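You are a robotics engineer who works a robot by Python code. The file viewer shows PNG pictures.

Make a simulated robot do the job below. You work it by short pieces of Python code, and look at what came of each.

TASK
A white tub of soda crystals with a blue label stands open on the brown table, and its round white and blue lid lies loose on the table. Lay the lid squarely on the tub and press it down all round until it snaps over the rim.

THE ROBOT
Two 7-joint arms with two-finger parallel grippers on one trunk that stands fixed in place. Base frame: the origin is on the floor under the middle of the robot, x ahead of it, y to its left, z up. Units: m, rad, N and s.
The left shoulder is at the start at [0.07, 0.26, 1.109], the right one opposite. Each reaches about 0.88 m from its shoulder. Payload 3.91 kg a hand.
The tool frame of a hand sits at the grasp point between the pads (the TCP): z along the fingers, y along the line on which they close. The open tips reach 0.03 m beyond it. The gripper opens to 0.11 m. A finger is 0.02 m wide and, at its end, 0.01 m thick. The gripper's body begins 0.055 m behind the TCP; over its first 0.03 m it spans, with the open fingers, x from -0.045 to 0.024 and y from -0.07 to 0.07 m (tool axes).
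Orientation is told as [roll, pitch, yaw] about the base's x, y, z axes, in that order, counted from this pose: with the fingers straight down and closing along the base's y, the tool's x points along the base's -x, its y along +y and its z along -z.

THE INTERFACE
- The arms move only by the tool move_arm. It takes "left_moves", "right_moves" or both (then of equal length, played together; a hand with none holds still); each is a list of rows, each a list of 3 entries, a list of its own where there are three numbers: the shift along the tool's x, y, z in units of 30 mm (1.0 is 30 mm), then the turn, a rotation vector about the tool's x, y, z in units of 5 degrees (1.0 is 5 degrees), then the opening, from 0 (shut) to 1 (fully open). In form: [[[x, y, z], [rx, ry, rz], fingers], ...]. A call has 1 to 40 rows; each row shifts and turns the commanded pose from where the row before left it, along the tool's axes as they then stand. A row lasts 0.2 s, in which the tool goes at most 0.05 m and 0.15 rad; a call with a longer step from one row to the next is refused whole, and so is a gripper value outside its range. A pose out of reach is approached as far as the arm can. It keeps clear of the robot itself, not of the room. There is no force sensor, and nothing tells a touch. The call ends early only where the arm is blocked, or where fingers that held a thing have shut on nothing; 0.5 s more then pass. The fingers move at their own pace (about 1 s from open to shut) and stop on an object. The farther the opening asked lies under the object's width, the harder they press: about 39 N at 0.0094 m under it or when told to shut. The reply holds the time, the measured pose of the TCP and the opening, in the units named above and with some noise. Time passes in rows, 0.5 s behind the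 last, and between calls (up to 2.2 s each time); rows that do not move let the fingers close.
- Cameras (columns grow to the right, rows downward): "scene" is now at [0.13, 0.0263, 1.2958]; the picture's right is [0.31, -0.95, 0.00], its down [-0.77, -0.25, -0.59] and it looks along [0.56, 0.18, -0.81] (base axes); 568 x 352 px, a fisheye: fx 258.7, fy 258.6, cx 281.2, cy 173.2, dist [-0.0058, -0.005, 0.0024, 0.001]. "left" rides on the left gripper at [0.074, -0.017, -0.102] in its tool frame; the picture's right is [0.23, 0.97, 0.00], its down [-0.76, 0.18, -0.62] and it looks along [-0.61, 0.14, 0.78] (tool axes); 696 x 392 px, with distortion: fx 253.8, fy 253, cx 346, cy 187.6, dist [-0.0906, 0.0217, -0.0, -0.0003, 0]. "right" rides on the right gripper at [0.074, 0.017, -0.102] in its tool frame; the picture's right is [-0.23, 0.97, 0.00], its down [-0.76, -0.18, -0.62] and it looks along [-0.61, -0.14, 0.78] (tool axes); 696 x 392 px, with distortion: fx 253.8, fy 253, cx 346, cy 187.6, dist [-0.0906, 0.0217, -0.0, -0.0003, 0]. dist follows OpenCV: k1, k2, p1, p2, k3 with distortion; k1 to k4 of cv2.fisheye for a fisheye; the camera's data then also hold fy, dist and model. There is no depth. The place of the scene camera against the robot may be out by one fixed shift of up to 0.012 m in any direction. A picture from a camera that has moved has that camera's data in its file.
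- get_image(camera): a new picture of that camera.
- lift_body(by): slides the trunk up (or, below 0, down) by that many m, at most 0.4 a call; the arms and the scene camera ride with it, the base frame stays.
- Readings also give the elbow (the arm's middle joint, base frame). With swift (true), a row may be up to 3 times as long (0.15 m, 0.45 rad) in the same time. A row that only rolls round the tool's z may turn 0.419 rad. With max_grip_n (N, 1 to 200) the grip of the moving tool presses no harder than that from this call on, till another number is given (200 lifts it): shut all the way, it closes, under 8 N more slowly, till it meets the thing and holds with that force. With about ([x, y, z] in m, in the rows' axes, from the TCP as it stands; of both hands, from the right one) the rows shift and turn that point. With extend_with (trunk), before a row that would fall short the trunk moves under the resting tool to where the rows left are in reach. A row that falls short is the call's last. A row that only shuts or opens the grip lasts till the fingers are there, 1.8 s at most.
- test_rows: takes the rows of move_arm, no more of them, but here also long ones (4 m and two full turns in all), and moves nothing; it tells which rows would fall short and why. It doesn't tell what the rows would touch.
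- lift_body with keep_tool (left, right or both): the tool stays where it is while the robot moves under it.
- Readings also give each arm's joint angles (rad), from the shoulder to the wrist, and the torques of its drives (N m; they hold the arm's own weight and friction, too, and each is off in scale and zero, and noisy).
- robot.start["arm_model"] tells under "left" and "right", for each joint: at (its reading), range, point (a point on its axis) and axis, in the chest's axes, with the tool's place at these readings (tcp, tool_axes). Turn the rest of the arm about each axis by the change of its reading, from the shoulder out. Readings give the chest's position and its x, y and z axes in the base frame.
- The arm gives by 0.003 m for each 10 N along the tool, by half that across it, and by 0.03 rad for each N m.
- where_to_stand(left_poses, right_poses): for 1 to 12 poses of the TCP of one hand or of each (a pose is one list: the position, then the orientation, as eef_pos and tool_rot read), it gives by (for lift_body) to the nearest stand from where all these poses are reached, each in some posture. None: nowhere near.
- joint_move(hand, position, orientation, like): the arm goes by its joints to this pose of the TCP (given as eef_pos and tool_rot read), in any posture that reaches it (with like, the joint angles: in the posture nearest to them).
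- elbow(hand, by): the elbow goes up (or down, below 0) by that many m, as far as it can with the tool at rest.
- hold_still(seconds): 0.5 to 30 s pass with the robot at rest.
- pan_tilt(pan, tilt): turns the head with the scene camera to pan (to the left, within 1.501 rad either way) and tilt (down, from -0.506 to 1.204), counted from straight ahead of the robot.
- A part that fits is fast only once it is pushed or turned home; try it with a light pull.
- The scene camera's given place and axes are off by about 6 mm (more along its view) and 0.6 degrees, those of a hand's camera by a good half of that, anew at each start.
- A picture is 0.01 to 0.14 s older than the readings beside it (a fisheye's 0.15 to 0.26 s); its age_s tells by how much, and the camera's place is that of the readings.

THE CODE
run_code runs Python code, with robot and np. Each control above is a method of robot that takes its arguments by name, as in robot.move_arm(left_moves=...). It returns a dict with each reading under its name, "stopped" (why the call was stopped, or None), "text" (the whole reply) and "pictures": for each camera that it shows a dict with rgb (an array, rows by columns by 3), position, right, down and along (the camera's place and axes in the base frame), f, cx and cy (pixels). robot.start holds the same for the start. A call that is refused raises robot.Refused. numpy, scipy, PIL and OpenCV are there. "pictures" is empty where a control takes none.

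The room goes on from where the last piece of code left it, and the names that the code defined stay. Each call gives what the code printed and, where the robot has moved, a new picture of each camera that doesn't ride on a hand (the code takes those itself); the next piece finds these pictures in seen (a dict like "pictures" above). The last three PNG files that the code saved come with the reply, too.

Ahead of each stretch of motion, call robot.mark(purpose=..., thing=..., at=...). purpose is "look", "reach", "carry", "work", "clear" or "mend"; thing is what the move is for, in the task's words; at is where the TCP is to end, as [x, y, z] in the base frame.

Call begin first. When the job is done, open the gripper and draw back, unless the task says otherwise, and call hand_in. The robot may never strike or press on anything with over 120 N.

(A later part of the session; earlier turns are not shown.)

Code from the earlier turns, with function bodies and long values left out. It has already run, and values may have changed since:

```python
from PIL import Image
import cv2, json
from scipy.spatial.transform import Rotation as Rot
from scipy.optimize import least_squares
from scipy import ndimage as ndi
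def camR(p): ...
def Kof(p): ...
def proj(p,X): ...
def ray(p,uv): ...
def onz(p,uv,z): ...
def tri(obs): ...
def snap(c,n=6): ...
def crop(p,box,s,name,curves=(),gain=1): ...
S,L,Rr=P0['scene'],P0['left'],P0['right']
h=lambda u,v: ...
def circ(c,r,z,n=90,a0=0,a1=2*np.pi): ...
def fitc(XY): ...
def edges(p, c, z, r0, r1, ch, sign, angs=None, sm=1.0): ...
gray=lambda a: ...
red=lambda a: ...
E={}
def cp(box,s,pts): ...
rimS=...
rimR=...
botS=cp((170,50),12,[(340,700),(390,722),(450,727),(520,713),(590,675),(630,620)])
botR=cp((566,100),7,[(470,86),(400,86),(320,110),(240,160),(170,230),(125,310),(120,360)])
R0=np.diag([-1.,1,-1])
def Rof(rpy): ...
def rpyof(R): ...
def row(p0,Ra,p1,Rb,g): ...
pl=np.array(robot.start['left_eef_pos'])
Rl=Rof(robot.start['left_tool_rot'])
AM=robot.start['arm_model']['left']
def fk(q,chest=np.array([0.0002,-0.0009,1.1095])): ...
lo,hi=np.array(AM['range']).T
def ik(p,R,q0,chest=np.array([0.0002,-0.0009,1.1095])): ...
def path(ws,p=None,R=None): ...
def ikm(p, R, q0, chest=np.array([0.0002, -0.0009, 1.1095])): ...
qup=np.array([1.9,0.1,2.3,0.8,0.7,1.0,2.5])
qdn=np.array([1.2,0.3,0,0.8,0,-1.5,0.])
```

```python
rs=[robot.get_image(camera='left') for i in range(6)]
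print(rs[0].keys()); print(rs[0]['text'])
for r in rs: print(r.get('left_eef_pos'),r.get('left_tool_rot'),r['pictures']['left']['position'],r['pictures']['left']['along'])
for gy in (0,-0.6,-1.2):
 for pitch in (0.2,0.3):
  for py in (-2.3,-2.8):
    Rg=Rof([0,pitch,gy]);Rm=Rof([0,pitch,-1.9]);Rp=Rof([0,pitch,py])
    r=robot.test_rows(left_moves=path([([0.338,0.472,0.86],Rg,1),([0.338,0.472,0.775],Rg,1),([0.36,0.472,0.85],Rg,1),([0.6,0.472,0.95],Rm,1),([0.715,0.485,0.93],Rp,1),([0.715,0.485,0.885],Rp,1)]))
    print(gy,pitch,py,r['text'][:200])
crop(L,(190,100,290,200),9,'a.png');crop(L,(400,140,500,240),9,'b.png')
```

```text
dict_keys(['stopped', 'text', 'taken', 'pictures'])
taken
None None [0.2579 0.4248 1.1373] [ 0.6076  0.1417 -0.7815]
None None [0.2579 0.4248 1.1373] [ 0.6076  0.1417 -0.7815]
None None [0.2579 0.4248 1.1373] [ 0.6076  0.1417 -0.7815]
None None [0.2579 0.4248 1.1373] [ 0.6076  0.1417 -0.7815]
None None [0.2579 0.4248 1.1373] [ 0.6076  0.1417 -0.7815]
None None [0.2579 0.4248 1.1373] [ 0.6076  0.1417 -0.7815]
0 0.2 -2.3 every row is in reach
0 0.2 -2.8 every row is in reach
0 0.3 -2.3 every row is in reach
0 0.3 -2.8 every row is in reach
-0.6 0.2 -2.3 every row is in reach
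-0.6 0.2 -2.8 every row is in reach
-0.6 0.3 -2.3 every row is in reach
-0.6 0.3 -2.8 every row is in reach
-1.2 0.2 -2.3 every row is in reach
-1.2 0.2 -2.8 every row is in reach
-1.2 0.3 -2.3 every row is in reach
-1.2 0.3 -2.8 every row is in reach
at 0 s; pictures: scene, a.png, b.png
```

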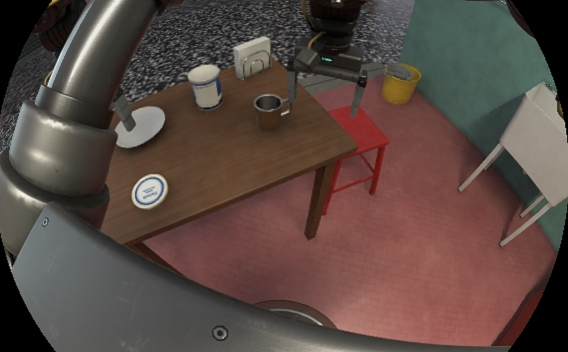

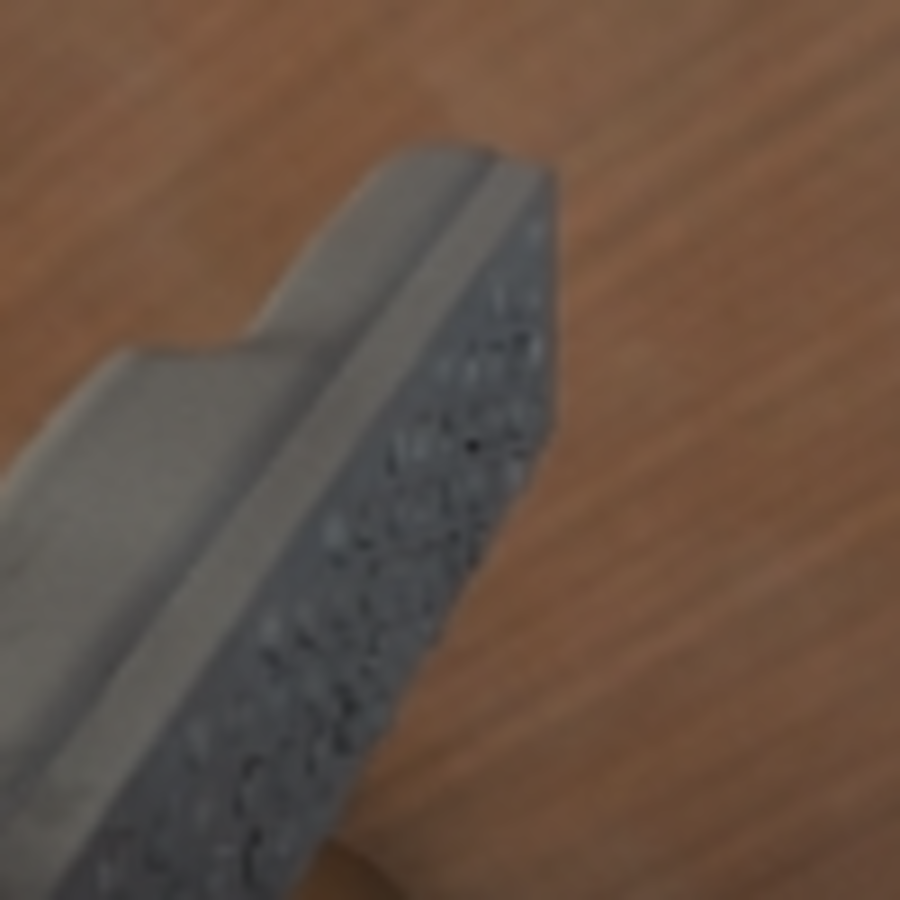

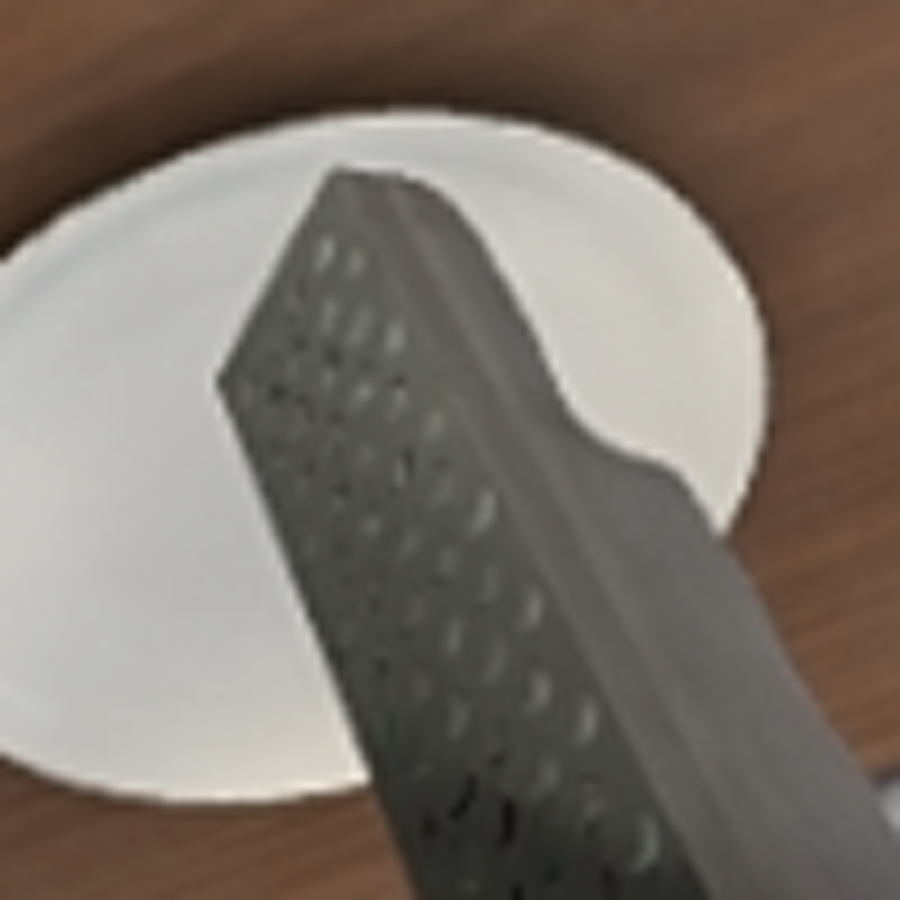

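```python
from scipy.spatial.transform import Slerp
from scipy.interpolate import PchipInterpolator
CMD={'p':np.array(AM['tcp'])+np.array(robot.start['chest position']),'R':Rof([0,0,-0.0014]),'rpy':np.array([0,0,-0.0014]),'g':1.0}
CMD['p']=np.array([0.3313,0.4417,1.0382])
LOG=[]
def plan(ws,n=None,g=None,v=0.036,w=0.11,ease=True):
    # ws: list of (pos,rpy); smooth path through them
    pts=np.array([np.r_[CMD['p'],CMD['rpy']]]+[np.r_[p,r] for p,r in ws])
    d=np.array([max(np.linalg.norm(b[:3]-a[:3])/v,Rot.from_matrix(Rof(a[3:]).T@Rof(b[3:])).magnitude()/w,1e-6) for a,b in zip(pts[:-1],pts[1:])])
    s=np.r_[0,np.cumsum(d)]; f=PchipInterpolator(s/s[-1],pts)
    if n is None: n=int(np.ceil(s[-1]*1.25))+1
    t=(np.arange(n)+.5)/n; vel=np.minimum(1,np.minimum(t,1-t)/0.2) if ease else np.ones(n); u=np.cumsum(vel)/vel.sum()
    rows=[];p,R=CMD['p'],CMD['R']
    for i,x in enumerate(f(np.clip(u,0,1))):
        gi=CMD['g'] if g is None else (g(u[i]) if callable(g) else g)
        Rn=Rof(x[3:]);rows.append(row(p,R,x[:3],Rn,gi));p,R=x[:3],Rn
    return rows,dict(p=p.copy(),R=R,rpy=pts[-1,3:].copy(),g=gi)
def show(r):
    print('stopped',r['stopped'],'t',r['clock'],'pos',r['left_eef_pos'],'rot',r['left_tool_rot'],'w',r['left_gripper_width'])
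    print('  err',np.array(r['left_eef_pos'])-CMD['p'],'q',r['left_joint angles'],'tau',r['left_joint torques'],'chest',r['chest position'])
def go(ws,n=None,g=None,v=0.036,w=0.11,ease=True,**kw):
    rows,new=plan(ws,n,g,v,w,ease)
    t=robot.test_rows(left_moves=rows)['text']
    if 'every row' not in t: raise Exception(t)
    r=robot.move_arm(left_moves=rows,**kw); CMD.update(new); LOG.append((dict(CMD),r)); show(r); return r
tipsT=np.array([[0.01,-0.055,0.03],[-0.01,-0.055,0.03],[0.01,0.055,0.03],[-0.01,0.055,0.03]])
tipsUV=np.r_[cp((190,100),9,[(555,170),(556,425)]),cp((400,140),9,[(337,165),(217,380)])]
print(proj(L,tipsT@CMD['R'].T+CMD['p'])-tipsUV)
rg=[0,0.25,-1.2]; lid=np.array([0.333,0.472,0.752])
pg=lid-0.024*Rof(rg)[:,2]
robot.mark(purpose='reach',thing='lid',at=[float(x) for x in pg])
r=go([(pg+[0,0,0.075],rg)])
print(r['text']);print(r['pictures'].keys())
L1=snap('left');print({k:v for k,v in L1.items() if k!='rgb'})
crop(L1,(0,0,696,392),2,'a.png')
```

```text
[[-0.8815 -3.1596]
 [-1.2612  0.1553]
 [ 2.0048 -2.841 ]
 [ 1.6885 -0.8436]]
stopped None t 3.5 pos [0.3355, 0.4667, 0.8488] rot [0.001, 0.251, -1.196] w 0.11
  err [ 0.0003  0.0002 -0.0015] q [1.744, -0.26, 1.796, 2.339, 1.075, -0.035, 1.459] tau [11.87, 1.1, -6.59, 0.43, -0.96, 0.1, 0.03] chest [-0.0003, -0.0009, 1.1072]
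clock: 3.5
left_eef_pos: [0.3355, 0.4667, 0.8488]
left_tool_rot: [0.001, 0.251, -1.196]
left_gripper_width: 0.11
left_joint angles: [1.744, -0.26, 1.796, 2.339, 1.075, -0.035, 1.459]
left_joint torques: [11.87, 1.1, -6.59, 0.43, -0.96, 0.1, 0.03]
left_elbow: [0.4381, 0.191, 1.1667]
right_eef_pos: [0.5226, 0.0746, 1.0003]
right_tool_rot: [-0.001, 0.0, -0.001]
right_gripper_width: 0.11
right_joint angles: [2.265, -0.302, -2.222, 1.309, -0.848, 0.848, -3.004]
right_joint torques: [19.18, 8.73, 3.12, -5.71, -0.02, 0.05, -0.03]
right_elbow: [0.3549, -0.1258, 1.3203]
left joints allow a turn about the tool's z of: [4.363, -1.396]
trunk travel left (down, up): [-0.619, 0.321]
chest position: [-0.0003, -0.0009, 1.1072]
chest axes: [[1.0, 0.0, -0.0002], [0.0, 1.0, -0.0001], [0.0002, 0.0001, 1.0]]
head pan, tilt: [0.316, 0.939]
dict_keys([])
{'position': array([0.3018, 0.504 , 0.9663]), 'right': array([0.8266, 0.5598, 0.0584]), 'down': array([ 0.4902, -0.767 ,  0.4142]), 'along': array([ 0.2767, -0.3136, -0.9083]), 'f': 253.8, 'cx': 346.0, 'cy': 187.6, 'fy': 253.0, 'dist': array([-0.0906,  0.0217, -0.    , -0.0003,  0.    ]), 'model': 'radial', 'age_s': 0.078}
at 4 s; pictures: scene, a.png
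```

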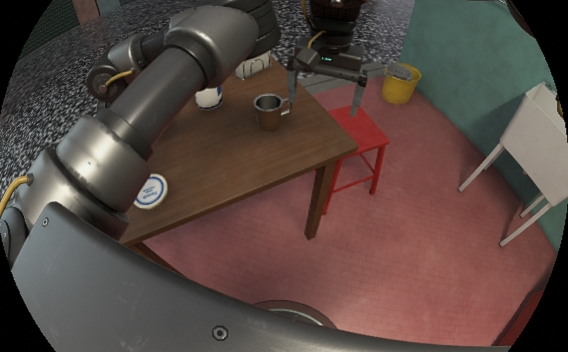

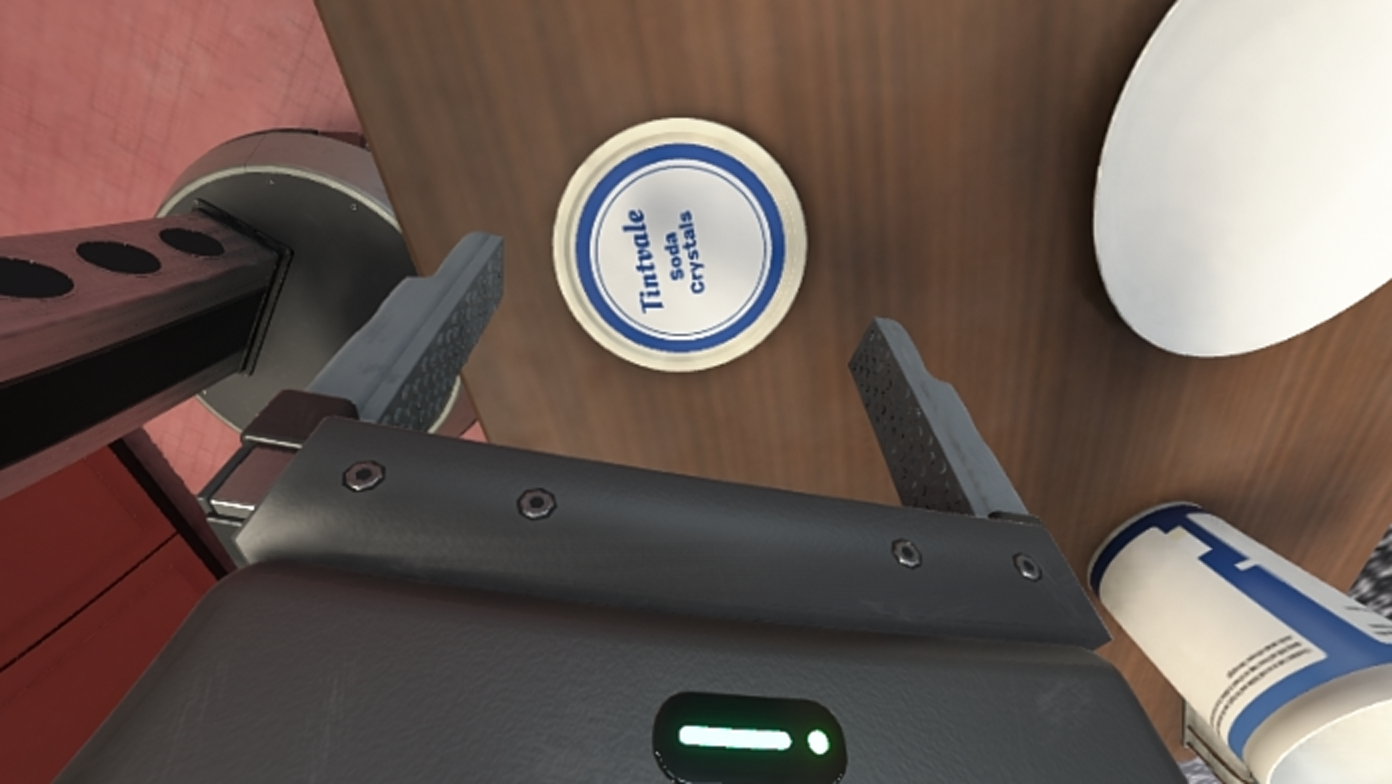

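```python
r1=r
c0=onz(L1,h(680,246),0.755)[0]
E['L1','out']=edges(L1,c0,0.755,0.049,0.062,gray,-1)
E['L1','blue']=edges(L1,c0,0.755,0.041,0.047,red,1)
E['L1','bin']=edges(L1,c0,0.755,0.0365,0.041,red,-1)
cL=onz(L,h(733,128),0.755)[0]
E['L','bin']=edges(L,cL,0.755,0.0365,0.041,red,-1)
for z in (0.745,0.75,0.755,0.76,0.765):
    print(z)
    for n,p in [('L',L),('L1',L1)]:
        print('  ',n,[ (fitc(onz(p,E[n,k],z))[0]*1000).round(2) for k in ('out','blue','bin')])
for p,rr in [(L,robot.start),(L1,r1)]:
    Rt=Rof(rr['left_tool_rot']);print(Rt.T@(p['position']-rr['left_eef_pos']),(Rt.T@camR(p)).T.ravel())
def ortho(p,z,x0,x1,y0,y1,res=0.001):
    xs=np.arange(x0,x1,res);ys=np.arange(y1,y0,-res);X,Y=np.meshgrid(xs,ys)
    W=np.c_[X.ravel(),Y.ravel(),np.full(X.size,z)]
    uv=proj(p,W).reshape(X.shape+(2,)).astype(np.float32)
    return cv2.remap(p['rgb'].astype(np.float32),uv[...,0],uv[...,1],cv2.INTER_CUBIC)
a=ortho(L,0.75,0.15,0.65,0.3,0.75,0.0007);b=ortho(L1,0.75,0.15,0.65,0.3,0.75,0.0007)
Image.fromarray(np.clip(np.hstack([a,b]),0,255).astype(np.uint8)).save('a.png')
crop(L1,(265,48,415,198),6,'b.png')
```

```text
0.745
   L [array([334.2 , 472.62,  54.98]), array([334.23, 472.6 ,  45.18]), array([334.1 , 472.7 ,  39.57])]
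   L1 [array([332.51, 472.7 ,  55.2 ]), array([331.84, 473.42,  45.92]), array([331.26, 474.59,  40.07])]
0.75
   L [array([333.23, 472.01,  54.28]), array([333.25, 471.99,  44.6 ]), array([333.13, 472.09,  39.06])]
   L1 [array([331.82, 473.4 ,  53.95]), array([331.15, 474.11,  44.88]), array([330.59, 475.25,  39.17])]
0.755
   L [array([332.26, 471.4 ,  53.58]), array([332.28, 471.39,  44.03]), array([332.16, 471.48,  38.56])]
   L1 [array([331.12, 474.11,  52.71]), array([330.47, 474.81,  43.85]), array([329.93, 475.92,  38.26])]
0.76
   L [array([331.28, 470.79,  52.88]), array([331.31, 470.78,  43.45]), array([331.19, 470.87,  38.05])]
   L1 [array([330.43, 474.82,  51.46]), array([329.79, 475.5 ,  42.82]), array([329.26, 476.59,  37.36])]
0.765
   L [array([330.31, 470.18,  52.18]), array([330.33, 470.17,  42.88]), array([330.22, 470.26,  37.55])]
   L1 [array([329.74, 475.53,  50.21]), array([329.1 , 476.2 ,  41.78]), array([328.59, 477.25,  36.45])]
[ 0.0734 -0.0175 -0.0991] [ 0.2283  0.9736  0.0007 -0.7603  0.1787 -0.6245 -0.6081  0.1421  0.781 ]
[ 0.0748 -0.0176 -0.1022] [ 0.226   0.9741 -0.0014 -0.7623  0.176  -0.6228 -0.6065  0.1419  0.7824]
at 4 s; pictures: a.png, b.png
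```

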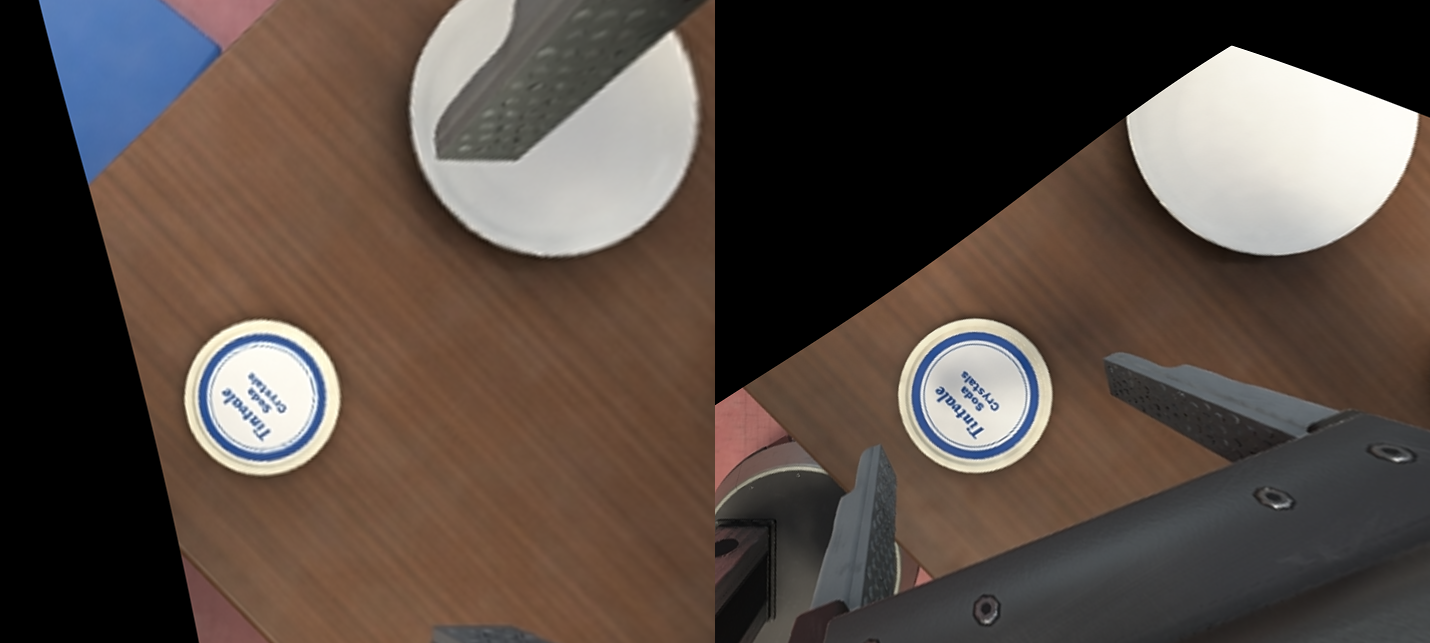

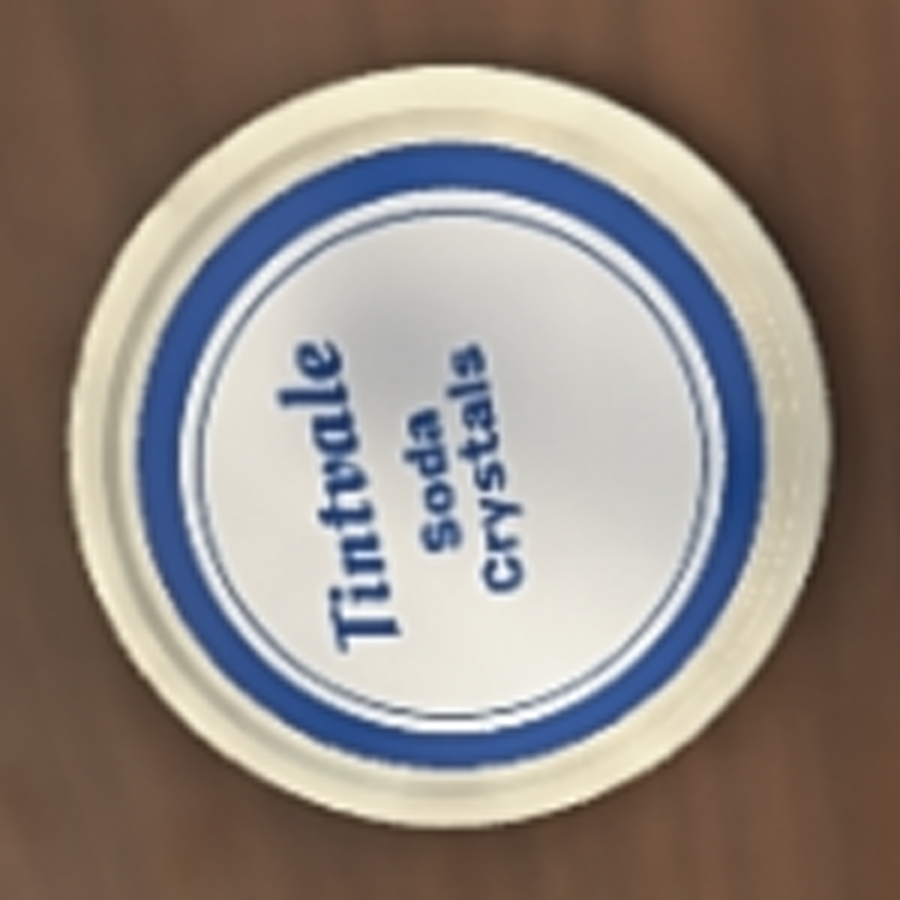

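```python
lin=lambda a:(np.clip(a,0,255)/255.)**2.2
def edges2(p,c,z,r,dr,ch,sign,angs=None):
    # half-level crossing in linear light
    if angs is None: angs=np.linspace(0,2*np.pi,120,endpoint=False)
    img=ch(lin(p['rgb'])); out=[]
    for a in angs:
        rs=np.linspace(r-dr,r+dr,101); X=np.c_[c[0]+rs*np.cos(a),c[1]+rs*np.sin(a),np.full(101,z)]
        uv=proj(p,X); v=ndi.map_coordinates(img,[uv[:,1],uv[:,0]],order=1,mode='nearest')
        pp=101/np.linalg.norm(uv[-1]-uv[0])
        g=np.maximum(ndi.gaussian_filter1d(v,pp*0.5,order=1,mode='nearest')*sign,0)
        i=np.argmax(g); wv=g*(np.abs(np.arange(101)-i)<1.6*pp)
        out.append((uv*wv[:,None]).sum(0)/(wv.sum()+1e-12))
    return np.array(out)
def lidfit(p,c,z,angs=None):
    o={}
    for k,r,dr,ch,sg in [('out',0.0537,0.004,gray,-1),('blue',0.045,0.003,gray,1),('bin',0.0392,0.0025,gray,-1)]:
        cc=c
        for it in range(2):
            e=edges2(p,cc,z,r,dr,ch,sg,angs); f,sd=fitc(onz(p,e,z)); cc=f[:2]; r=f[2]
        o[k]=e; print(k,(f*1000).round(2),round(sd*1000,2),end=' | ')
    print(); return o
F0=lidfit(L,[0.3332,0.472],0.75);F1=lidfit(L1,[0.3315,0.4737],0.75)
L1b=snap('left');print(L1b['position'],L1b['along'],L1b['right'])
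F1b=lidfit(L1b,[0.3315,0.4737],0.75)
R1=snap('right');S1=snap('scene');print(R1['position'],R1['along'],S1['position'],S1['along'])
```

```text
out [333.2  471.98  54.05] 0.11 | blue [333.33 472.06  44.74] 0.11 | bin [333.35 472.13  39.04] 0.14 | 
out [331.88 473.29  53.75] 0.09 | blue [331.87 473.39  44.6 ] 0.08 | bin [331.91 473.44  38.54] 0.07 | 
[0.3018 0.504  0.9663] [ 0.2767 -0.3136 -0.9083] [0.8266 0.5598 0.0584]
out [331.88 473.29  53.74] 0.09 | blue [331.87 473.39  44.6 ] 0.08 | bin [331.91 473.44  38.54] 0.07 | 
[0.4474 0.0931 1.1024] [ 0.6053 -0.1422 -0.7831] [0.13   0.0261 1.2948] [ 0.5617  0.1833 -0.8068]
at 4 s; pictures: none, as the robot has not moved
```

```python
for pitch in (0,0.05,0.1,0.15):
  for py in (-2.5,-2.8):
    Rg=Rof([0,pitch,-1.2]);Rm=Rof([0,pitch,-1.9]);Rp=Rof([0,pitch,py]);hh=-np.array([np.cos(py),np.sin(py),0])
    pp=np.array([0.722,0.488,0.862])-0.025*hh-0.025*Rp[:,2]
    r=robot.test_rows(left_moves=path([([0.342,0.45,0.77],Rg,1),([0.36,0.45,0.85],Rg,1),([0.58,0.46,0.95],Rm,1),(pp+[0,0,0.03],Rp,1),(pp,Rp,1)],CMD['p'],CMD['R']))
    print(pitch,py,pp,r['text'][:300])
    print('   ',[ (dz,)+tuple(np.round(x,3) for x in ikm(pp,Rp,np.array([1.73,0.25,2.27,0.49,1.11,0.63,0.99]),np.array([0,0,1.1085+dz]))) for dz in (0,)])
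# table plane by wood grain
def hp(a): 
    g=np.log(a.mean(2)+5); return ndi.gaussian_filter(g,1.0)-ndi.gaussian_filter(g,6)
for nm,box in [('near',(0.27,0.36,0.385,0.41)),('mid',(0.40,0.48,0.44,0.55)),('far',(0.5,0.6,0.47,0.55)),('left',(0.27,0.38,0.54,0.58))]:
    sc=[]
    zs=np.arange(0.72,0.76,0.001)
    for z in zs:
        a=hp(ortho(L,z,*box));b=hp(ortho(L1,z,*box)); sc.append(np.corrcoef(a.ravel(),b.ravel())[0,1])
    print(nm,zs[np.argmax(sc)],max(sc))
crop(S,(120,160,180,220),14,'a.png',gain=1.5)
```

```text
0 -2.5 [0.702 0.473 0.887] left hand would fall short: row 4, 5 (row 4: joint 3 at its end (1 is at the shoulder); short by 0.027 m and 0.122 rad; another posture of the arm reaches the last pose; with extend_with the robot looks for a place from which the rows are in reach)
    [(0, array([1.759, 0.3  , 2.566, 0.493, 0.989, 0.961, 1.168]), np.float64(0.008), np.float64(0.0))]
0 -2.8 [0.6984 0.4796 0.887 ] left hand would fall short: row 4, 5 (row 4: joint 3 at its end (1 is at the shoulder); short by 0.025 m and 0.175 rad; another posture of the arm reaches the last pose; with extend_with the robot looks for a place from which the rows are in reach)
    [(0, array([1.761, 0.311, 2.566, 0.497, 0.99 , 0.964, 0.856]), np.float64(0.007), np.float64(0.0))]
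0.05 -2.5 [0.701  0.4723 0.887 ] left hand would fall short: row 4, 5 (row 4: joint 3 at its end (1 is at the shoulder); short by 0.01 m and 0.035 rad; another posture of the arm reaches the last pose; with extend_with the robot looks for a place from which the rows are in reach)
    [(0, array([1.758, 0.296, 2.555, 0.491, 0.993, 0.955, 1.175]), np.float64(0.003), np.float64(0.011))]
0.05 -2.8 [0.6973 0.4792 0.887 ] left hand would fall short: row 4, 5 (row 4: joint 3 at its end (1 is at the shoulder); short by 0.008 m and 0.052 rad; another posture of the arm reaches the last pose; with extend_with the robot looks for a place from which the rows are in reach)
    [(0, array([1.76 , 0.312, 2.547, 0.493, 1.014, 0.938, 0.875]), np.float64(0.003), np.float64(0.019))]
0.1 -2.5 [0.7    0.4715 0.8869] every row is in reach
    [(0, array([1.748, 0.271, 2.421, 0.48 , 1.094, 0.841, 1.273]), np.float64(0.001), np.float64(0.145))]
0.1 -2.8 [0.6961 0.4788 0.8869] every row is in reach
    [(0, array([1.75 , 0.291, 2.404, 0.483, 1.125, 0.802, 0.975]), np.float64(0.0), np.float64(0.162))]
0.15 -2.5 [0.699  0.4708 0.8867] every row is in reach
    [(0, array([1.771, 0.183, 2.236, 0.622, 1.113, 0.643, 1.266]), np.float64(0.0), np.float64(0.33))]
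0.15 -2.8 [0.6949 0.4784 0.8867] every row is in reach
    [(0, array([1.782, 0.201, 2.236, 0.655, 1.122, 0.597, 0.931]), np.float64(0.0), np.float64(0.33))]
code11:11: RuntimeWarning: invalid value encountered in log
  g=np.log(a.mean(2)+5); return ndi.gaussian_filter(g,1.0)-ndi.gaussian_filter(g,6)
near 0.72 nan
mid 0.72 0.19692608546563892
far 0.734 0.41295922254752876
left 0.72 nan
at 4 s; pictures: scene, a.png
```

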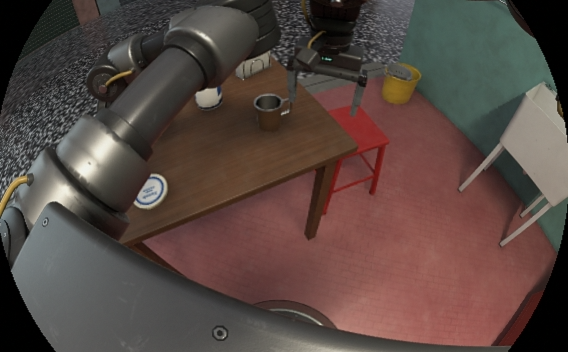

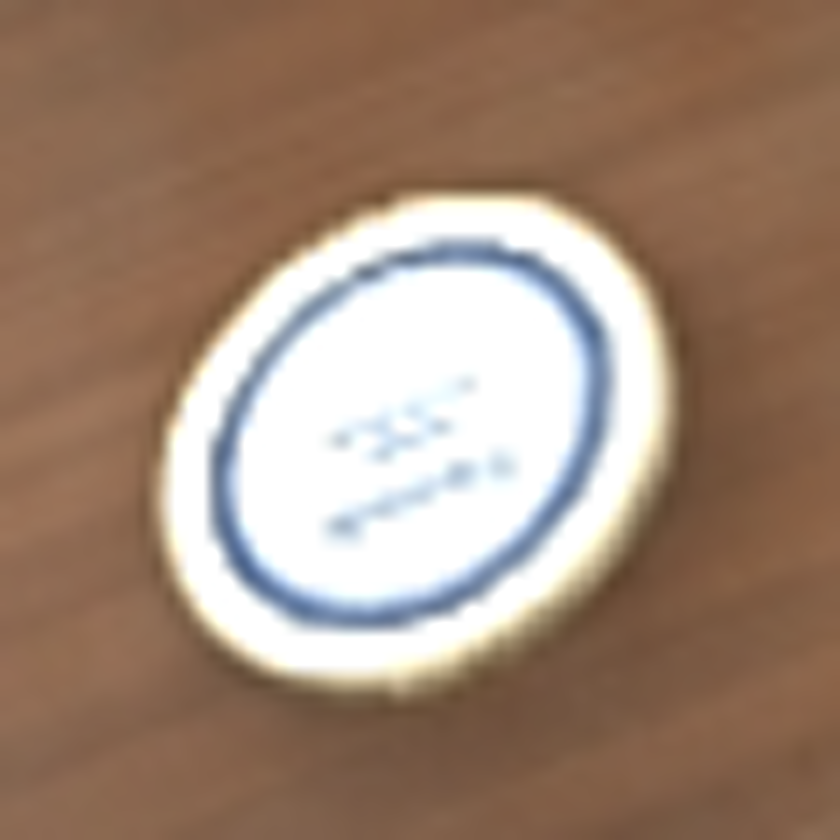

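```python
rg=[0,0.12,-1.2]; hh=-np.array([np.cos(-1.2),np.sin(-1.2),0])
lid=np.array([0.3325,0.4728,0.746])
tipc=lid-0.023*hh; tipc[2]=0.765
r2=go([(tipc-0.03*Rof(rg)[:,2],rg)],v=0.02)
L2=snap('left');print({k:v for k,v in L2.items() if k in('position','along')})
Rt=Rof(r2['left_tool_rot']);print(Rt.T@(L2['position']-r2['left_eef_pos']),(Rt.T@camR(L2)).T.ravel())
crop(L2,(0,0,696,392),2,'a.png')
for z in (0.745,0.75):
    F0=lidfit(L,[0.3337,0.472],z);F1=lidfit(L1,[0.332,0.4733],z);F2=lidfit(L2,[0.332,0.4733],z)
```

```text
stopped None t 5.0 pos [0.343, 0.4484, 0.7934] rot [-0.004, 0.123, -1.201] w 0.11
  err [ 0.0009  0.0004 -0.0014] q [1.66, -0.194, 1.904, 2.271, 1.147, -0.141, 1.491] tau [12.23, 0.97, -6.1, 1.73, -0.68, 0.06, -0.02] chest [-0.0003, -0.0009, 1.1072]
{'position': array([0.3048, 0.4993, 0.9026]), 'along': array([ 0.3137, -0.4225, -0.8503])}
[ 0.0742 -0.0176 -0.1008] [ 0.2289  0.9734  0.0001 -0.7604  0.1789 -0.6244 -0.6078  0.1429  0.7811]
out [334.17 472.59  54.75] 0.11 | blue [334.31 472.67  45.32] 0.11 | bin [334.33 472.74  39.54] 0.14 | 
out [332.57 472.58  54.99] 0.09 | blue [332.57 472.68  45.63] 0.08 | bin [332.6  472.73  39.43] 0.07 | 
out [333.05 472.    54.81] 0.09 | blue [332.98 472.07  45.42] 0.08 | bin [333.   472.18  39.17] 0.06 | 
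out [333.19 471.98  54.05] 0.11 | blue [333.33 472.06  44.74] 0.11 | bin [333.36 472.13  39.04] 0.14 | 
out [331.87 473.29  53.75] 0.09 | blue [331.87 473.39  44.6 ] 0.08 | bin [331.91 473.44  38.54] 0.07 | 
out [332.15 472.87  53.07] 0.08 | blue [332.09 472.93  43.98] 0.08 | bin [332.11 473.04  37.93] 0.06 |
at 5 s; pictures: scene, a.png
```

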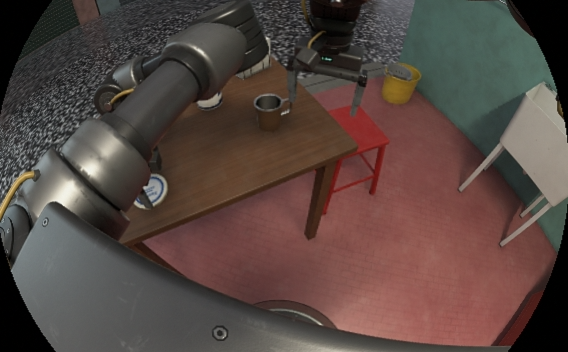

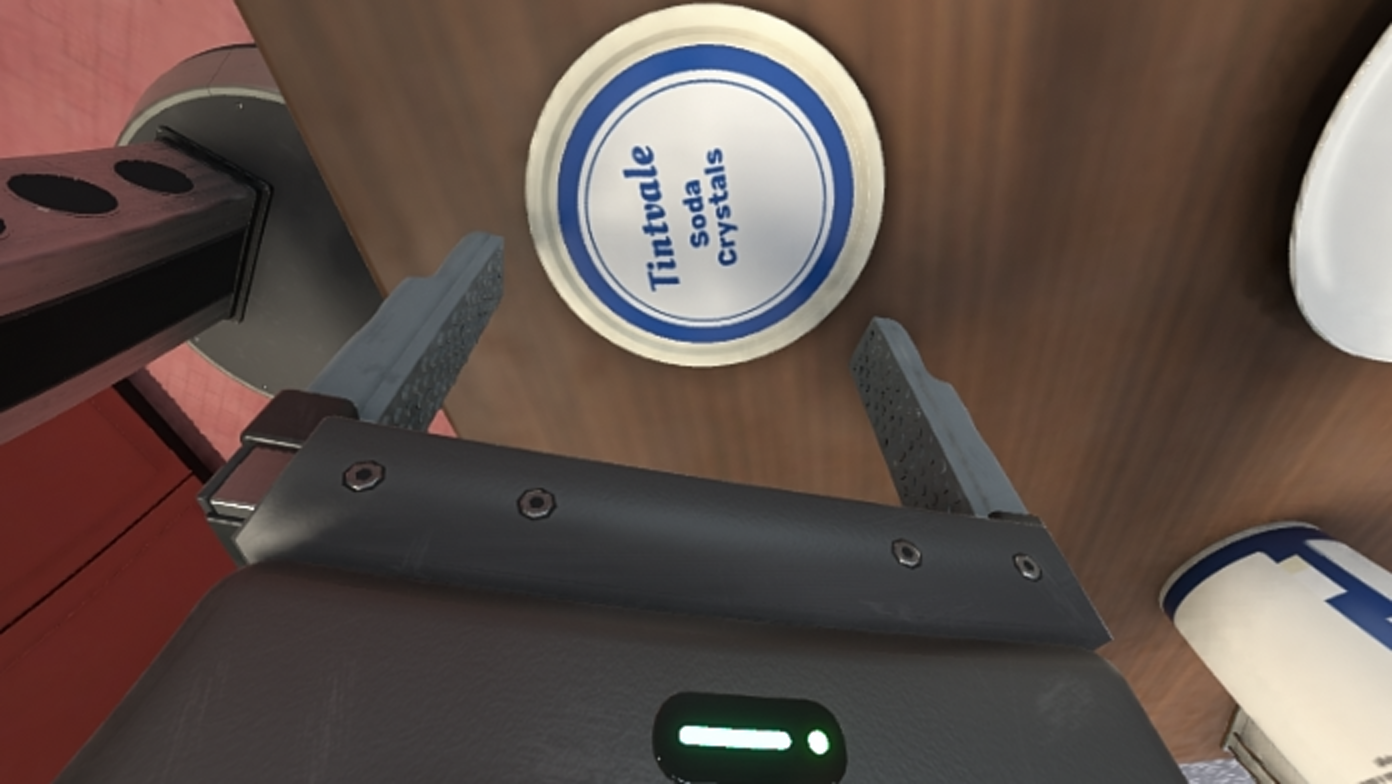

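```python
grip=np.zeros((392,696),np.uint8)
poly=np.array([(40,784),(205,585),(232,565),(190,500),(240,425),(280,388),(310,384),(402,272),(432,272),(468,226),(510,232),(510,302),(436,428),(893,502),(843,365),(875,312),(902,318),(935,372),(958,384),(1030,508),(1052,520),(1117,640),(1112,665),(1195,784)])/2
cv2.fillPoly(grip,[poly.astype(np.int32)],1); grip=cv2.dilate(grip,np.ones((5,5),np.uint8))
def woodmask(p,g=True):
    a=ndi.gaussian_filter(p['rgb'],(1,1,0))+1; rg_=a[...,0]/a[...,1]; gb=a[...,1]/a[...,2]
    m=(rg_>1.15)&(rg_<1.65)&(gb>1.17)&(a.mean(2)>35)&(a.mean(2)<140)
    if g: m&=grip==0
    m[:2]=0;m[-2:]=0;m[:,:2]=0;m[:,-2:]=0
    return ndi.binary_erosion(m,iterations=3)
def hpo(p,z,box,res,s1=1.2,mask=None):
    m=woodmask(p) if mask is None else mask
    q=dict(p);q['rgb']=np.dstack([np.log(p['rgb'].mean(2)+5),m,m]).astype(float)
    o=ortho(q,z,*box,res); M=(o[...,1]>0.9).astype(float); g=o[...,0]*M
    G=lambda s:ndi.gaussian_filter(g,s)/(ndi.gaussian_filter(M,s)+1e-6)
    return ((G(s1)-G(s1*3))*M).astype(np.float32),M
def woodmatch(pa,pb,z,box,res=0.001,hw=18,sr=6,s1=1.2,thr=0.55,ma=None,mb=None):
    a,Ma=hpo(pa,z,box,res,s1,ma);b,Mb=hpo(pb,z,box,res,s1,mb);out=[]
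    for i in range(hw+sr,a.shape[0]-hw-sr,hw):
        for j in range(hw+sr,a.shape[1]-hw-sr,hw):
            sl=(slice(i-hw,i+hw+1),slice(j-hw,j+hw+1))
            if Ma[sl].min()<1 or Mb[sl].min()<1: continue
            c=cv2.matchTemplate(b[i-hw-sr:i+hw+sr+1,j-hw-sr:j+hw+sr+1],a[sl],cv2.TM_CCOEFF_NORMED)
            y,x=np.unravel_index(np.argmax(c),c.shape)
            if c[y,x]<thr or min(x,y)<1 or max(x,y)>2*sr-1: continue
            n=c[y-1:y+2,x-1:x+2].astype(float); g=np.array([n[1,2]-n[1,0],n[2,1]-n[0,1]])/2
            H=np.array([[n[1,2]+n[1,0]-2*n[1,1],(n[2,2]+n[0,0]-n[0,2]-n[2,0])/4],[0,n[2,1]+n[0,1]-2*n[1,1]]]);H[1,0]=H[0,1]
            d=-np.linalg.solve(H,g)
            if np.abs(d).max()>1.2: continue
            A=np.array([box[0]+j*res,box[3]-i*res,z]);B=A+np.array([(x-sr+d[0])*res,-(y-sr+d[1])*res,0])
            out.append(np.r_[proj(pa,A)[0],proj(pb,B)[0],c[y,x],A[:2],(B-A)[:2]*1000])
    return np.array(out),a,b
box=(0.15,0.7,0.25,0.7)
M12,a,b=woodmatch(L1,L2,0.737,box)
M01,c,_=woodmatch(L,L1,0.737,box,s1=1.8,hw=22)
print(len(M12),len(M01));print(M12[:,4:].round(2));print(M01[:,4:].round(2))
Image.fromarray(np.clip(np.hstack([a,b,c])*4000+128,0,255).astype(np.uint8)).save('a.png')
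```

```text
39 28
[[ 0.86  0.44  0.59  0.73 -1.4 ]
 [ 0.84  0.43  0.57  0.42 -0.98]
 [ 0.91  0.44  0.57  0.42 -1.13]
 [ 0.95  0.46  0.57  0.18 -1.09]
 [ 0.88  0.41  0.55  0.47 -0.96]
 [ 0.85  0.43  0.55  0.43 -1.02]
 [ 0.9   0.44  0.55  0.26 -1.03]
 [ 0.95  0.46  0.55  0.11 -1.08]
 [ 0.96  0.48  0.55 -0.04 -1.07]
 [ 0.92  0.5   0.55  0.06 -1.11]
 [ 0.93  0.61  0.55 -0.05 -1.87]
 [ 0.95  0.62  0.55 -0.26 -1.7 ]
 [ 0.96  0.64  0.55 -0.73 -1.22]
 [ 0.94  0.66  0.55 -0.77 -1.21]
 [ 0.95  0.41  0.53  0.25 -0.85]
 [ 0.91  0.43  0.53  0.35 -1.  ]
 [ 0.94  0.44  0.53  0.18 -0.97]
 [ 0.95  0.46  0.53  0.1  -1.  ]
 [ 0.95  0.48  0.53  0.05 -1.1 ]
 [ 0.97  0.5   0.53  0.08 -1.24]
 [ 0.98  0.52  0.53 -0.03 -1.21]
 [ 0.97  0.53  0.53 -0.1  -1.2 ]
 [ 0.96  0.55  0.53 -0.2  -1.17]
 [ 0.95  0.57  0.53 -0.56 -1.16]
 [ 0.96  0.59  0.53 -0.54 -1.25]
 [ 0.96  0.61  0.53 -0.61 -1.27]
 [ 0.93  0.62  0.53 -0.72 -1.27]
 [ 0.92  0.64  0.53 -0.7  -1.21]
 [ 0.96  0.55  0.51 -0.39 -1.07]
 [ 0.96  0.57  0.51 -0.66 -0.97]
 [ 0.96  0.59  0.51 -0.7  -1.01]
 [ 0.96  0.61  0.51 -0.82 -0.95]
 [ 0.92  0.62  0.51 -0.85 -1.  ]
 [ 0.81  0.64  0.51 -0.66 -1.21]
 [ 0.95  0.61  0.5  -0.85 -1.02]
 [ 0.93  0.62  0.5  -1.04 -0.83]
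 [ 0.85  0.64  0.5  -0.99 -1.09]
 [ 0.96  0.32  0.39  0.34 -0.26]
 [ 0.96  0.34  0.39  0.26 -0.35]]
[[ 0.63  0.42  0.61  0.22 -0.02]
 [ 0.87  0.4   0.58 -1.07  0.95]
 [ 0.58  0.42  0.58 -1.06  1.04]
 [ 0.83  0.66  0.58 -1.42  1.1 ]
 [ 0.97  0.35  0.56 -1.06  0.41]
 [ 0.98  0.38  0.56 -1.13  0.49]
 [ 0.96  0.4   0.56 -1.21  0.62]
 [ 0.88  0.42  0.56 -1.31  0.82]
 [ 0.74  0.44  0.56 -1.11  0.7 ]
 [ 0.87  0.46  0.56 -1.16  0.96]
 [ 0.94  0.64  0.56 -1.72  0.99]
 [ 0.9   0.66  0.56 -1.57  0.6 ]
 [ 0.93  0.42  0.54 -1.59  0.92]
 [ 0.9   0.44  0.54 -1.15  0.59]
 [ 0.92  0.46  0.54 -1.12  0.73]
 [ 0.95  0.49  0.54 -1.11  0.84]
 [ 0.89  0.51  0.54 -1.36  0.87]
 [ 0.93  0.62  0.54 -1.03  0.38]
 [ 0.94  0.64  0.54 -1.81  0.96]
 [ 0.96  0.55  0.52 -1.55  0.94]
 [ 0.95  0.57  0.52 -1.54  1.01]
 [ 0.94  0.6   0.52 -1.6   0.83]
 [ 0.94  0.62  0.52 -1.73  0.81]
 [ 0.89  0.64  0.52 -2.2   1.21]
 [ 0.94  0.62  0.5  -2.02  1.04]
 [ 0.83  0.64  0.5  -1.76  0.84]
 [ 0.96  0.42  0.43 -1.74  0.41]
 [ 0.69  0.31  0.39 -1.94 -1.24]]
at 5 s; pictures: a.png
```

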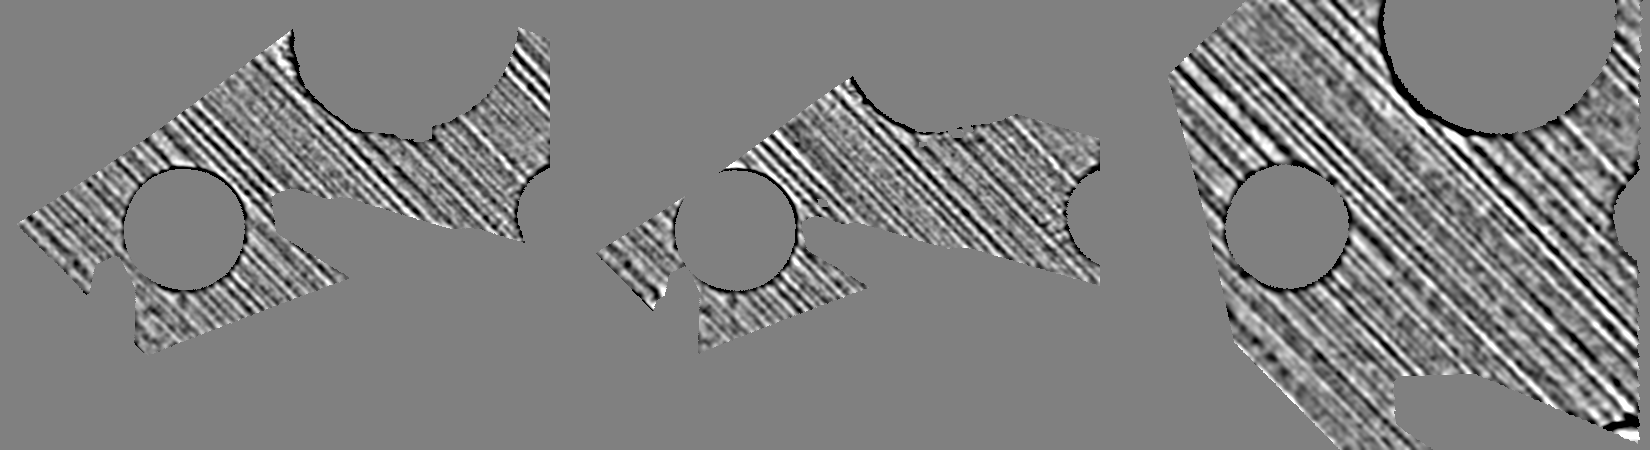

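```python
V={'L':L,'L1':L1,'L2':L2,'R':Rr,'S':S}
TOOL={'L':(np.array([0.3313,0.4417,1.0382]),Rof([0,0,-0.0014]),robot.start),'L1':(LOG[0][0]['p'],LOG[0][0]['R'],r1),'L2':(LOG[1][0]['p'],LOG[1][0]['R'],r2)}
box=(0.15,0.95,0.0,0.8)
MM={}
MM['L1','L2']=woodmatch(L1,L2,0.736,box,hw=12,thr=0.8)[0]
MM['L','L1']=woodmatch(L,L1,0.736,box,s1=1.8,hw=15,thr=0.8)[0]
MM['L','L2']=woodmatch(L,L2,0.736,box,s1=1.8,hw=15,thr=0.8)[0]
MM['L','R']=woodmatch(L,Rr,0.736,box,s1=2.2,hw=25,sr=12,thr=0.75)[0]
mS=woodmask(S,False)
MM['L','S']=woodmatch(L,S,0.736,box,res=0.002,s1=1.6,hw=18,sr=16,thr=0.6,mb=mS)[0]
MM['R','S']=woodmatch(Rr,S,0.736,box,res=0.002,s1=1.6,hw=18,sr=16,thr=0.6,mb=mS)[0]
for k,v in MM.items(): print(k,len(v), v[:,7:].mean(0) if len(v) else '', v[:,7:].std(0) if len(v) else '')
LID={'L':F0,'L1':F1,'L2':F2}
LID['S']=lidfit(S,[0.3441,0.4808],0.745)
def adj(p,d):
    q=dict(p);R=camR(p);q['position']=p['position']+R@d[:3];R=R@Rot.from_rotvec(d[3:]).as_matrix()
    q['right'],q['down'],q['along']=R.T;return q
def crays(p,uv): return ray(p,uv)@camR(p)
def hit(C,v,z):
    w=v@C[1].T; return C[0]+w*((z-C[0][2])/w[:,2])[:,None]
CIRC=[]  # (view, rays, centre name, z name, r name, sigma)
for n,F in LID.items():
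    CIRC.append((n,crays(V[n],(F['blue']+F['bin'])[::6]/2),'lid','zl','rm',0.00015 if n!='S' else 0.0006))
G0=dict(zt=0.736,zl=0.745,rm=0.0423,lidx=0.333,lidy=0.472,fw=0.009,fz=0.03)
def BA(verbose=True):
    names=list(V);gk=list(G0);Ls=[n for n in names if n in TOOL]
    # mean given camera pose in tool frame
    tc=np.mean([Rof(TOOL[n][2]['left_tool_rot']).T@(V[n]['position']-TOOL[n][2]['left_eef_pos']) for n in Ls],0)
    Rc=Rot.from_matrix([Rof(TOOL[n][2]['left_tool_rot']).T@camR(V[n]) for n in Ls]).mean().as_matrix()
    pT=dict(L);pT['position']=tc;pT['right'],pT['down'],pT['along']=Rc.T
    MR={k:(crays(V[k[0]],m[:,:2]),crays(V[k[1]],m[:,2:4])) for k,m in MM.items() if len(m)}
    RR={n:camR(V[n]) for n in names}
    def un(x):
        g=dict(zip(gk,x[:len(gk)]));he=dict(zip('LRS',x[len(gk):len(gk)+18].reshape(3,6)));dv=dict(zip(names,x[len(gk)+18:].reshape(-1,6)));return g,he,dv
    Gm=np.array([[0.713,0.70],[-0.70/3,0.713/3]])
    def f(x,parts=False):
        g,he,dv=un(x);C={};res={}
        for n in names:
            d=he[n[0]]+dv[n];C[n]=(V[n]['position']+RR[n]@d[:3],RR[n]@Rot.from_rotvec(d[3:]).as_matrix())
            res['p'+n]=dv[n]/np.r_[[0.0005]*3,[0.001]*3]
        for c,s in (('L',1),('R',1),('S',3)): res['he'+c]=he[c]/np.r_[[0.003*s]*3,[0.005*s]*3]
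        rob=lambda r:r/(1+r*r/4)**0.25
        for k,(a,b) in MR.items():
            A=hit(C[k[0]],a,g['zt']);B=hit(C[k[1]],b,g['zt'])
            sg=sum(np.linalg.norm(A-C[n][0],axis=1)*(4 if n[0]=='S' else 1) for n in k)*0.0004
            res[k]=rob(((A-B)[:,:2]@Gm.T/sg[:,None]).ravel())
        for i,(n,v,c,z,r,sg) in enumerate(CIRC):
            A=hit(C[n],v,g[z]);res[n,c,z,r]=rob((np.hypot(A[:,0]-g[c+'x'],A[:,1]-g[c+'y'])-g[r])/sg)
        T=tipsT*[g['fw']/0.01,1,g['fz']/0.03]
        res['tips']=(proj(adj(pT,he['L']),T)-tipsUV).ravel()/0.6
        res['fz']=np.array([(g['fz']-0.03)/0.0007])
        return res if parts else np.concatenate(list(res.values()))
    x0=np.r_[[G0[k] for k in gk],np.zeros(18+6*len(names))]
    o=least_squares(f,x0,x_scale=1e-3,max_nfev=40);g,he,dv=un(o.x)
    sd=np.sqrt(np.diag(np.linalg.inv(o.jac.T@o.jac)));gs,hs,_=un(sd)
    if verbose:
        print({k:(round(float(g[k])*1000,2),round(float(gs[k])*1000,2)) for k in gk})
        for c in 'LRS': print(c,(he[c]*1000).round(1),(hs[c]*1000).round(1))
        print({k:round(float(np.sqrt(np.mean(v**2))),2) for k,v in f(o.x,True).items()})
    return g,he,{n:adj(V[n],he[n[0]]+dv[n]) for n in names},adj(pT,he['L'])
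g,he,VA,camT=BA()
print(camT['position'])
def toolfrom(p):
    Rt=camR(p)@camR(camT).T; return p['position']-Rt@camT['position'],Rt
for n in TOOL: 
    a,b=toolfrom(VA[n]);print(n,a,rpyof(b),TOOL[n][0],TOOL[n][2]['left_eef_pos'])
a,b=toolfrom(VA['L2']);print(tipsT@b.T+a)
```

```text
('L1', 'L2') 130 [ 0.1985 -0.9974] [0.4999 0.4247]
('L', 'L1') 86 [-1.0613  0.517 ] [0.7906 0.7452]
('L', 'L2') 81 [-1.0425 -0.5234] [0.5696 0.586 ]
('L', 'R') 31 [3.9501 8.7963] [0.4529 0.963 ]
('L', 'S') 33 [15.6168 11.2524] [2.8955 2.2399]
('R', 'S') 28 [15.1022  0.3362] [1.0967 1.6798]
out [344.2  481.56  55.31] 0.19 | blue [344.26 481.22  46.1 ] 0.14 | bin [344.15 481.01  39.18] 0.09 | 
{'zt': (739.16, 1.09), 'zl': (746.44, 1.06), 'rm': (42.25, 0.12), 'lidx': (333.3, 0.4), 'lidy': (473.82, 0.38), 'fw': (9.36, 0.2), 'fz': (29.77, 0.65)}
L [-0.2 -1.8 -1.1 -6.8  6.2 -3.1] [0.3 0.5 0.7 1.1 1.4 2. ]
R [-1.2 -1.5  0.6  3.7 -0.  -2.5] [1.3 1.7 1.4 2.9 2.6 2.4]
S [  4.4   3.3   7.  -11.  -11.1   0.2] [3.5 2.4 2.3 3.  4.8 2.4]
{'pL': 0.56, 'pL1': 0.74, 'pL2': 0.84, 'pR': 0.09, 'pS': 0.04, 'heL': 0.84, 'heR': 0.46, 'heS': 0.58, ('L1', 'L2'): 0.45, ('L', 'L1'): 0.52, ('L', 'L2'): 0.54, ('L', 'R'): 0.26, ('L', 'S'): 0.32, ('R', 'S'): 0.22, ('L', 'lid', 'zl', 'rm'): 0.66, ('L1', 'lid', 'zl', 'rm'): 0.3, ('L2', 'lid', 'zl', 'rm'): 0.41, ('S', 'lid', 'zl', 'rm'): 0.67, 'tips': 0.6, 'fz': 0.33}
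[ 0.0761 -0.0182 -0.1004]
L [0.3314 0.4421 1.0366] [ 0.0003  0.0007 -0.0018] [0.3313 0.4417 1.0382] [0.3312, 0.4423, 1.0381]
L1 [0.3356 0.4669 0.8496] [ 0.0022  0.2523 -1.1977] [0.3352 0.4665 0.8503] [0.3355, 0.4667, 0.8488]
L2 [0.3434 0.4489 0.7943] [-0.0042  0.122  -1.1993] [0.3421 0.448  0.7948] [0.343, 0.4484, 0.7934]
[[0.2871 0.4415 0.766 ]
 [0.2943 0.423  0.7636]
 [0.3896 0.4815 0.7656]
 [0.3968 0.463  0.7631]]
at 5 s; pictures: none, as the robot has not moved
```

```python
for z in np.arange(0.855,0.88,0.005): print(round(z,3),fitc(onz(VA['S'],rimS,z))[0],fitc(onz(VA['R'],rimR,z))[0])
z=g['zt'];print(fitc(onz(VA['S'],botS,z))[0],fitc(onz(VA['R'],botR,z))[0])
TB={}
for n,a0,a1 in [('L',140,235),('L1',110,235),('L2',105,245),('R',165,295)]:
    c=fitc(onz(VA['R'],botR,z))[0]
    for it in range(2):
        e=edges2(VA[n],c,z,c[2],0.008,gray,-1,np.radians(np.linspace(a0,a1,24)));f,sd=fitc(onz(VA[n],e,z))
    TB[n]=e;print(n,f,sd)
ims=[crop(VA['L1'],(530,240,696,392),5,None,[(TB['L1'],(255,0,0))]),crop(VA['L2'],(530,240,696,392),5,None,[(TB['L2'],(255,0,0))])]
Image.fromarray(np.hstack(ims)).save('a.png')
crop(VA['R'],(566,100,696,220),7,'c.png',[(TB['R'],(255,0,0))]);
```

```text
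0.855 [0.731  0.4955 0.0527] [0.7276 0.5021 0.0552]
0.86 [0.7241 0.49   0.0521] [0.7219 0.4938 0.054 ]
0.865 [0.7172 0.4846 0.0515] [0.7161 0.4855 0.0529]
0.87 [0.7103 0.4791 0.0509] [0.7104 0.4771 0.0518]
0.875 [0.7034 0.4736 0.0503] [0.7047 0.4688 0.0507]
0.88 [0.6965 0.4682 0.0497] [0.699  0.4605 0.0495]
[0.7185 0.4883 0.047 ] [0.7176 0.4866 0.0449]
L [0.7208 0.4865 0.048 ] 0.00029250960831088673
L1 [0.7225 0.4862 0.0471] 0.00016397244363821055
L2 [0.724  0.486  0.0471] 0.00038538542213186806
R [0.7191 0.4873 0.0458] 0.0018146760424919198
at 5 s; pictures: a.png, c.png
```

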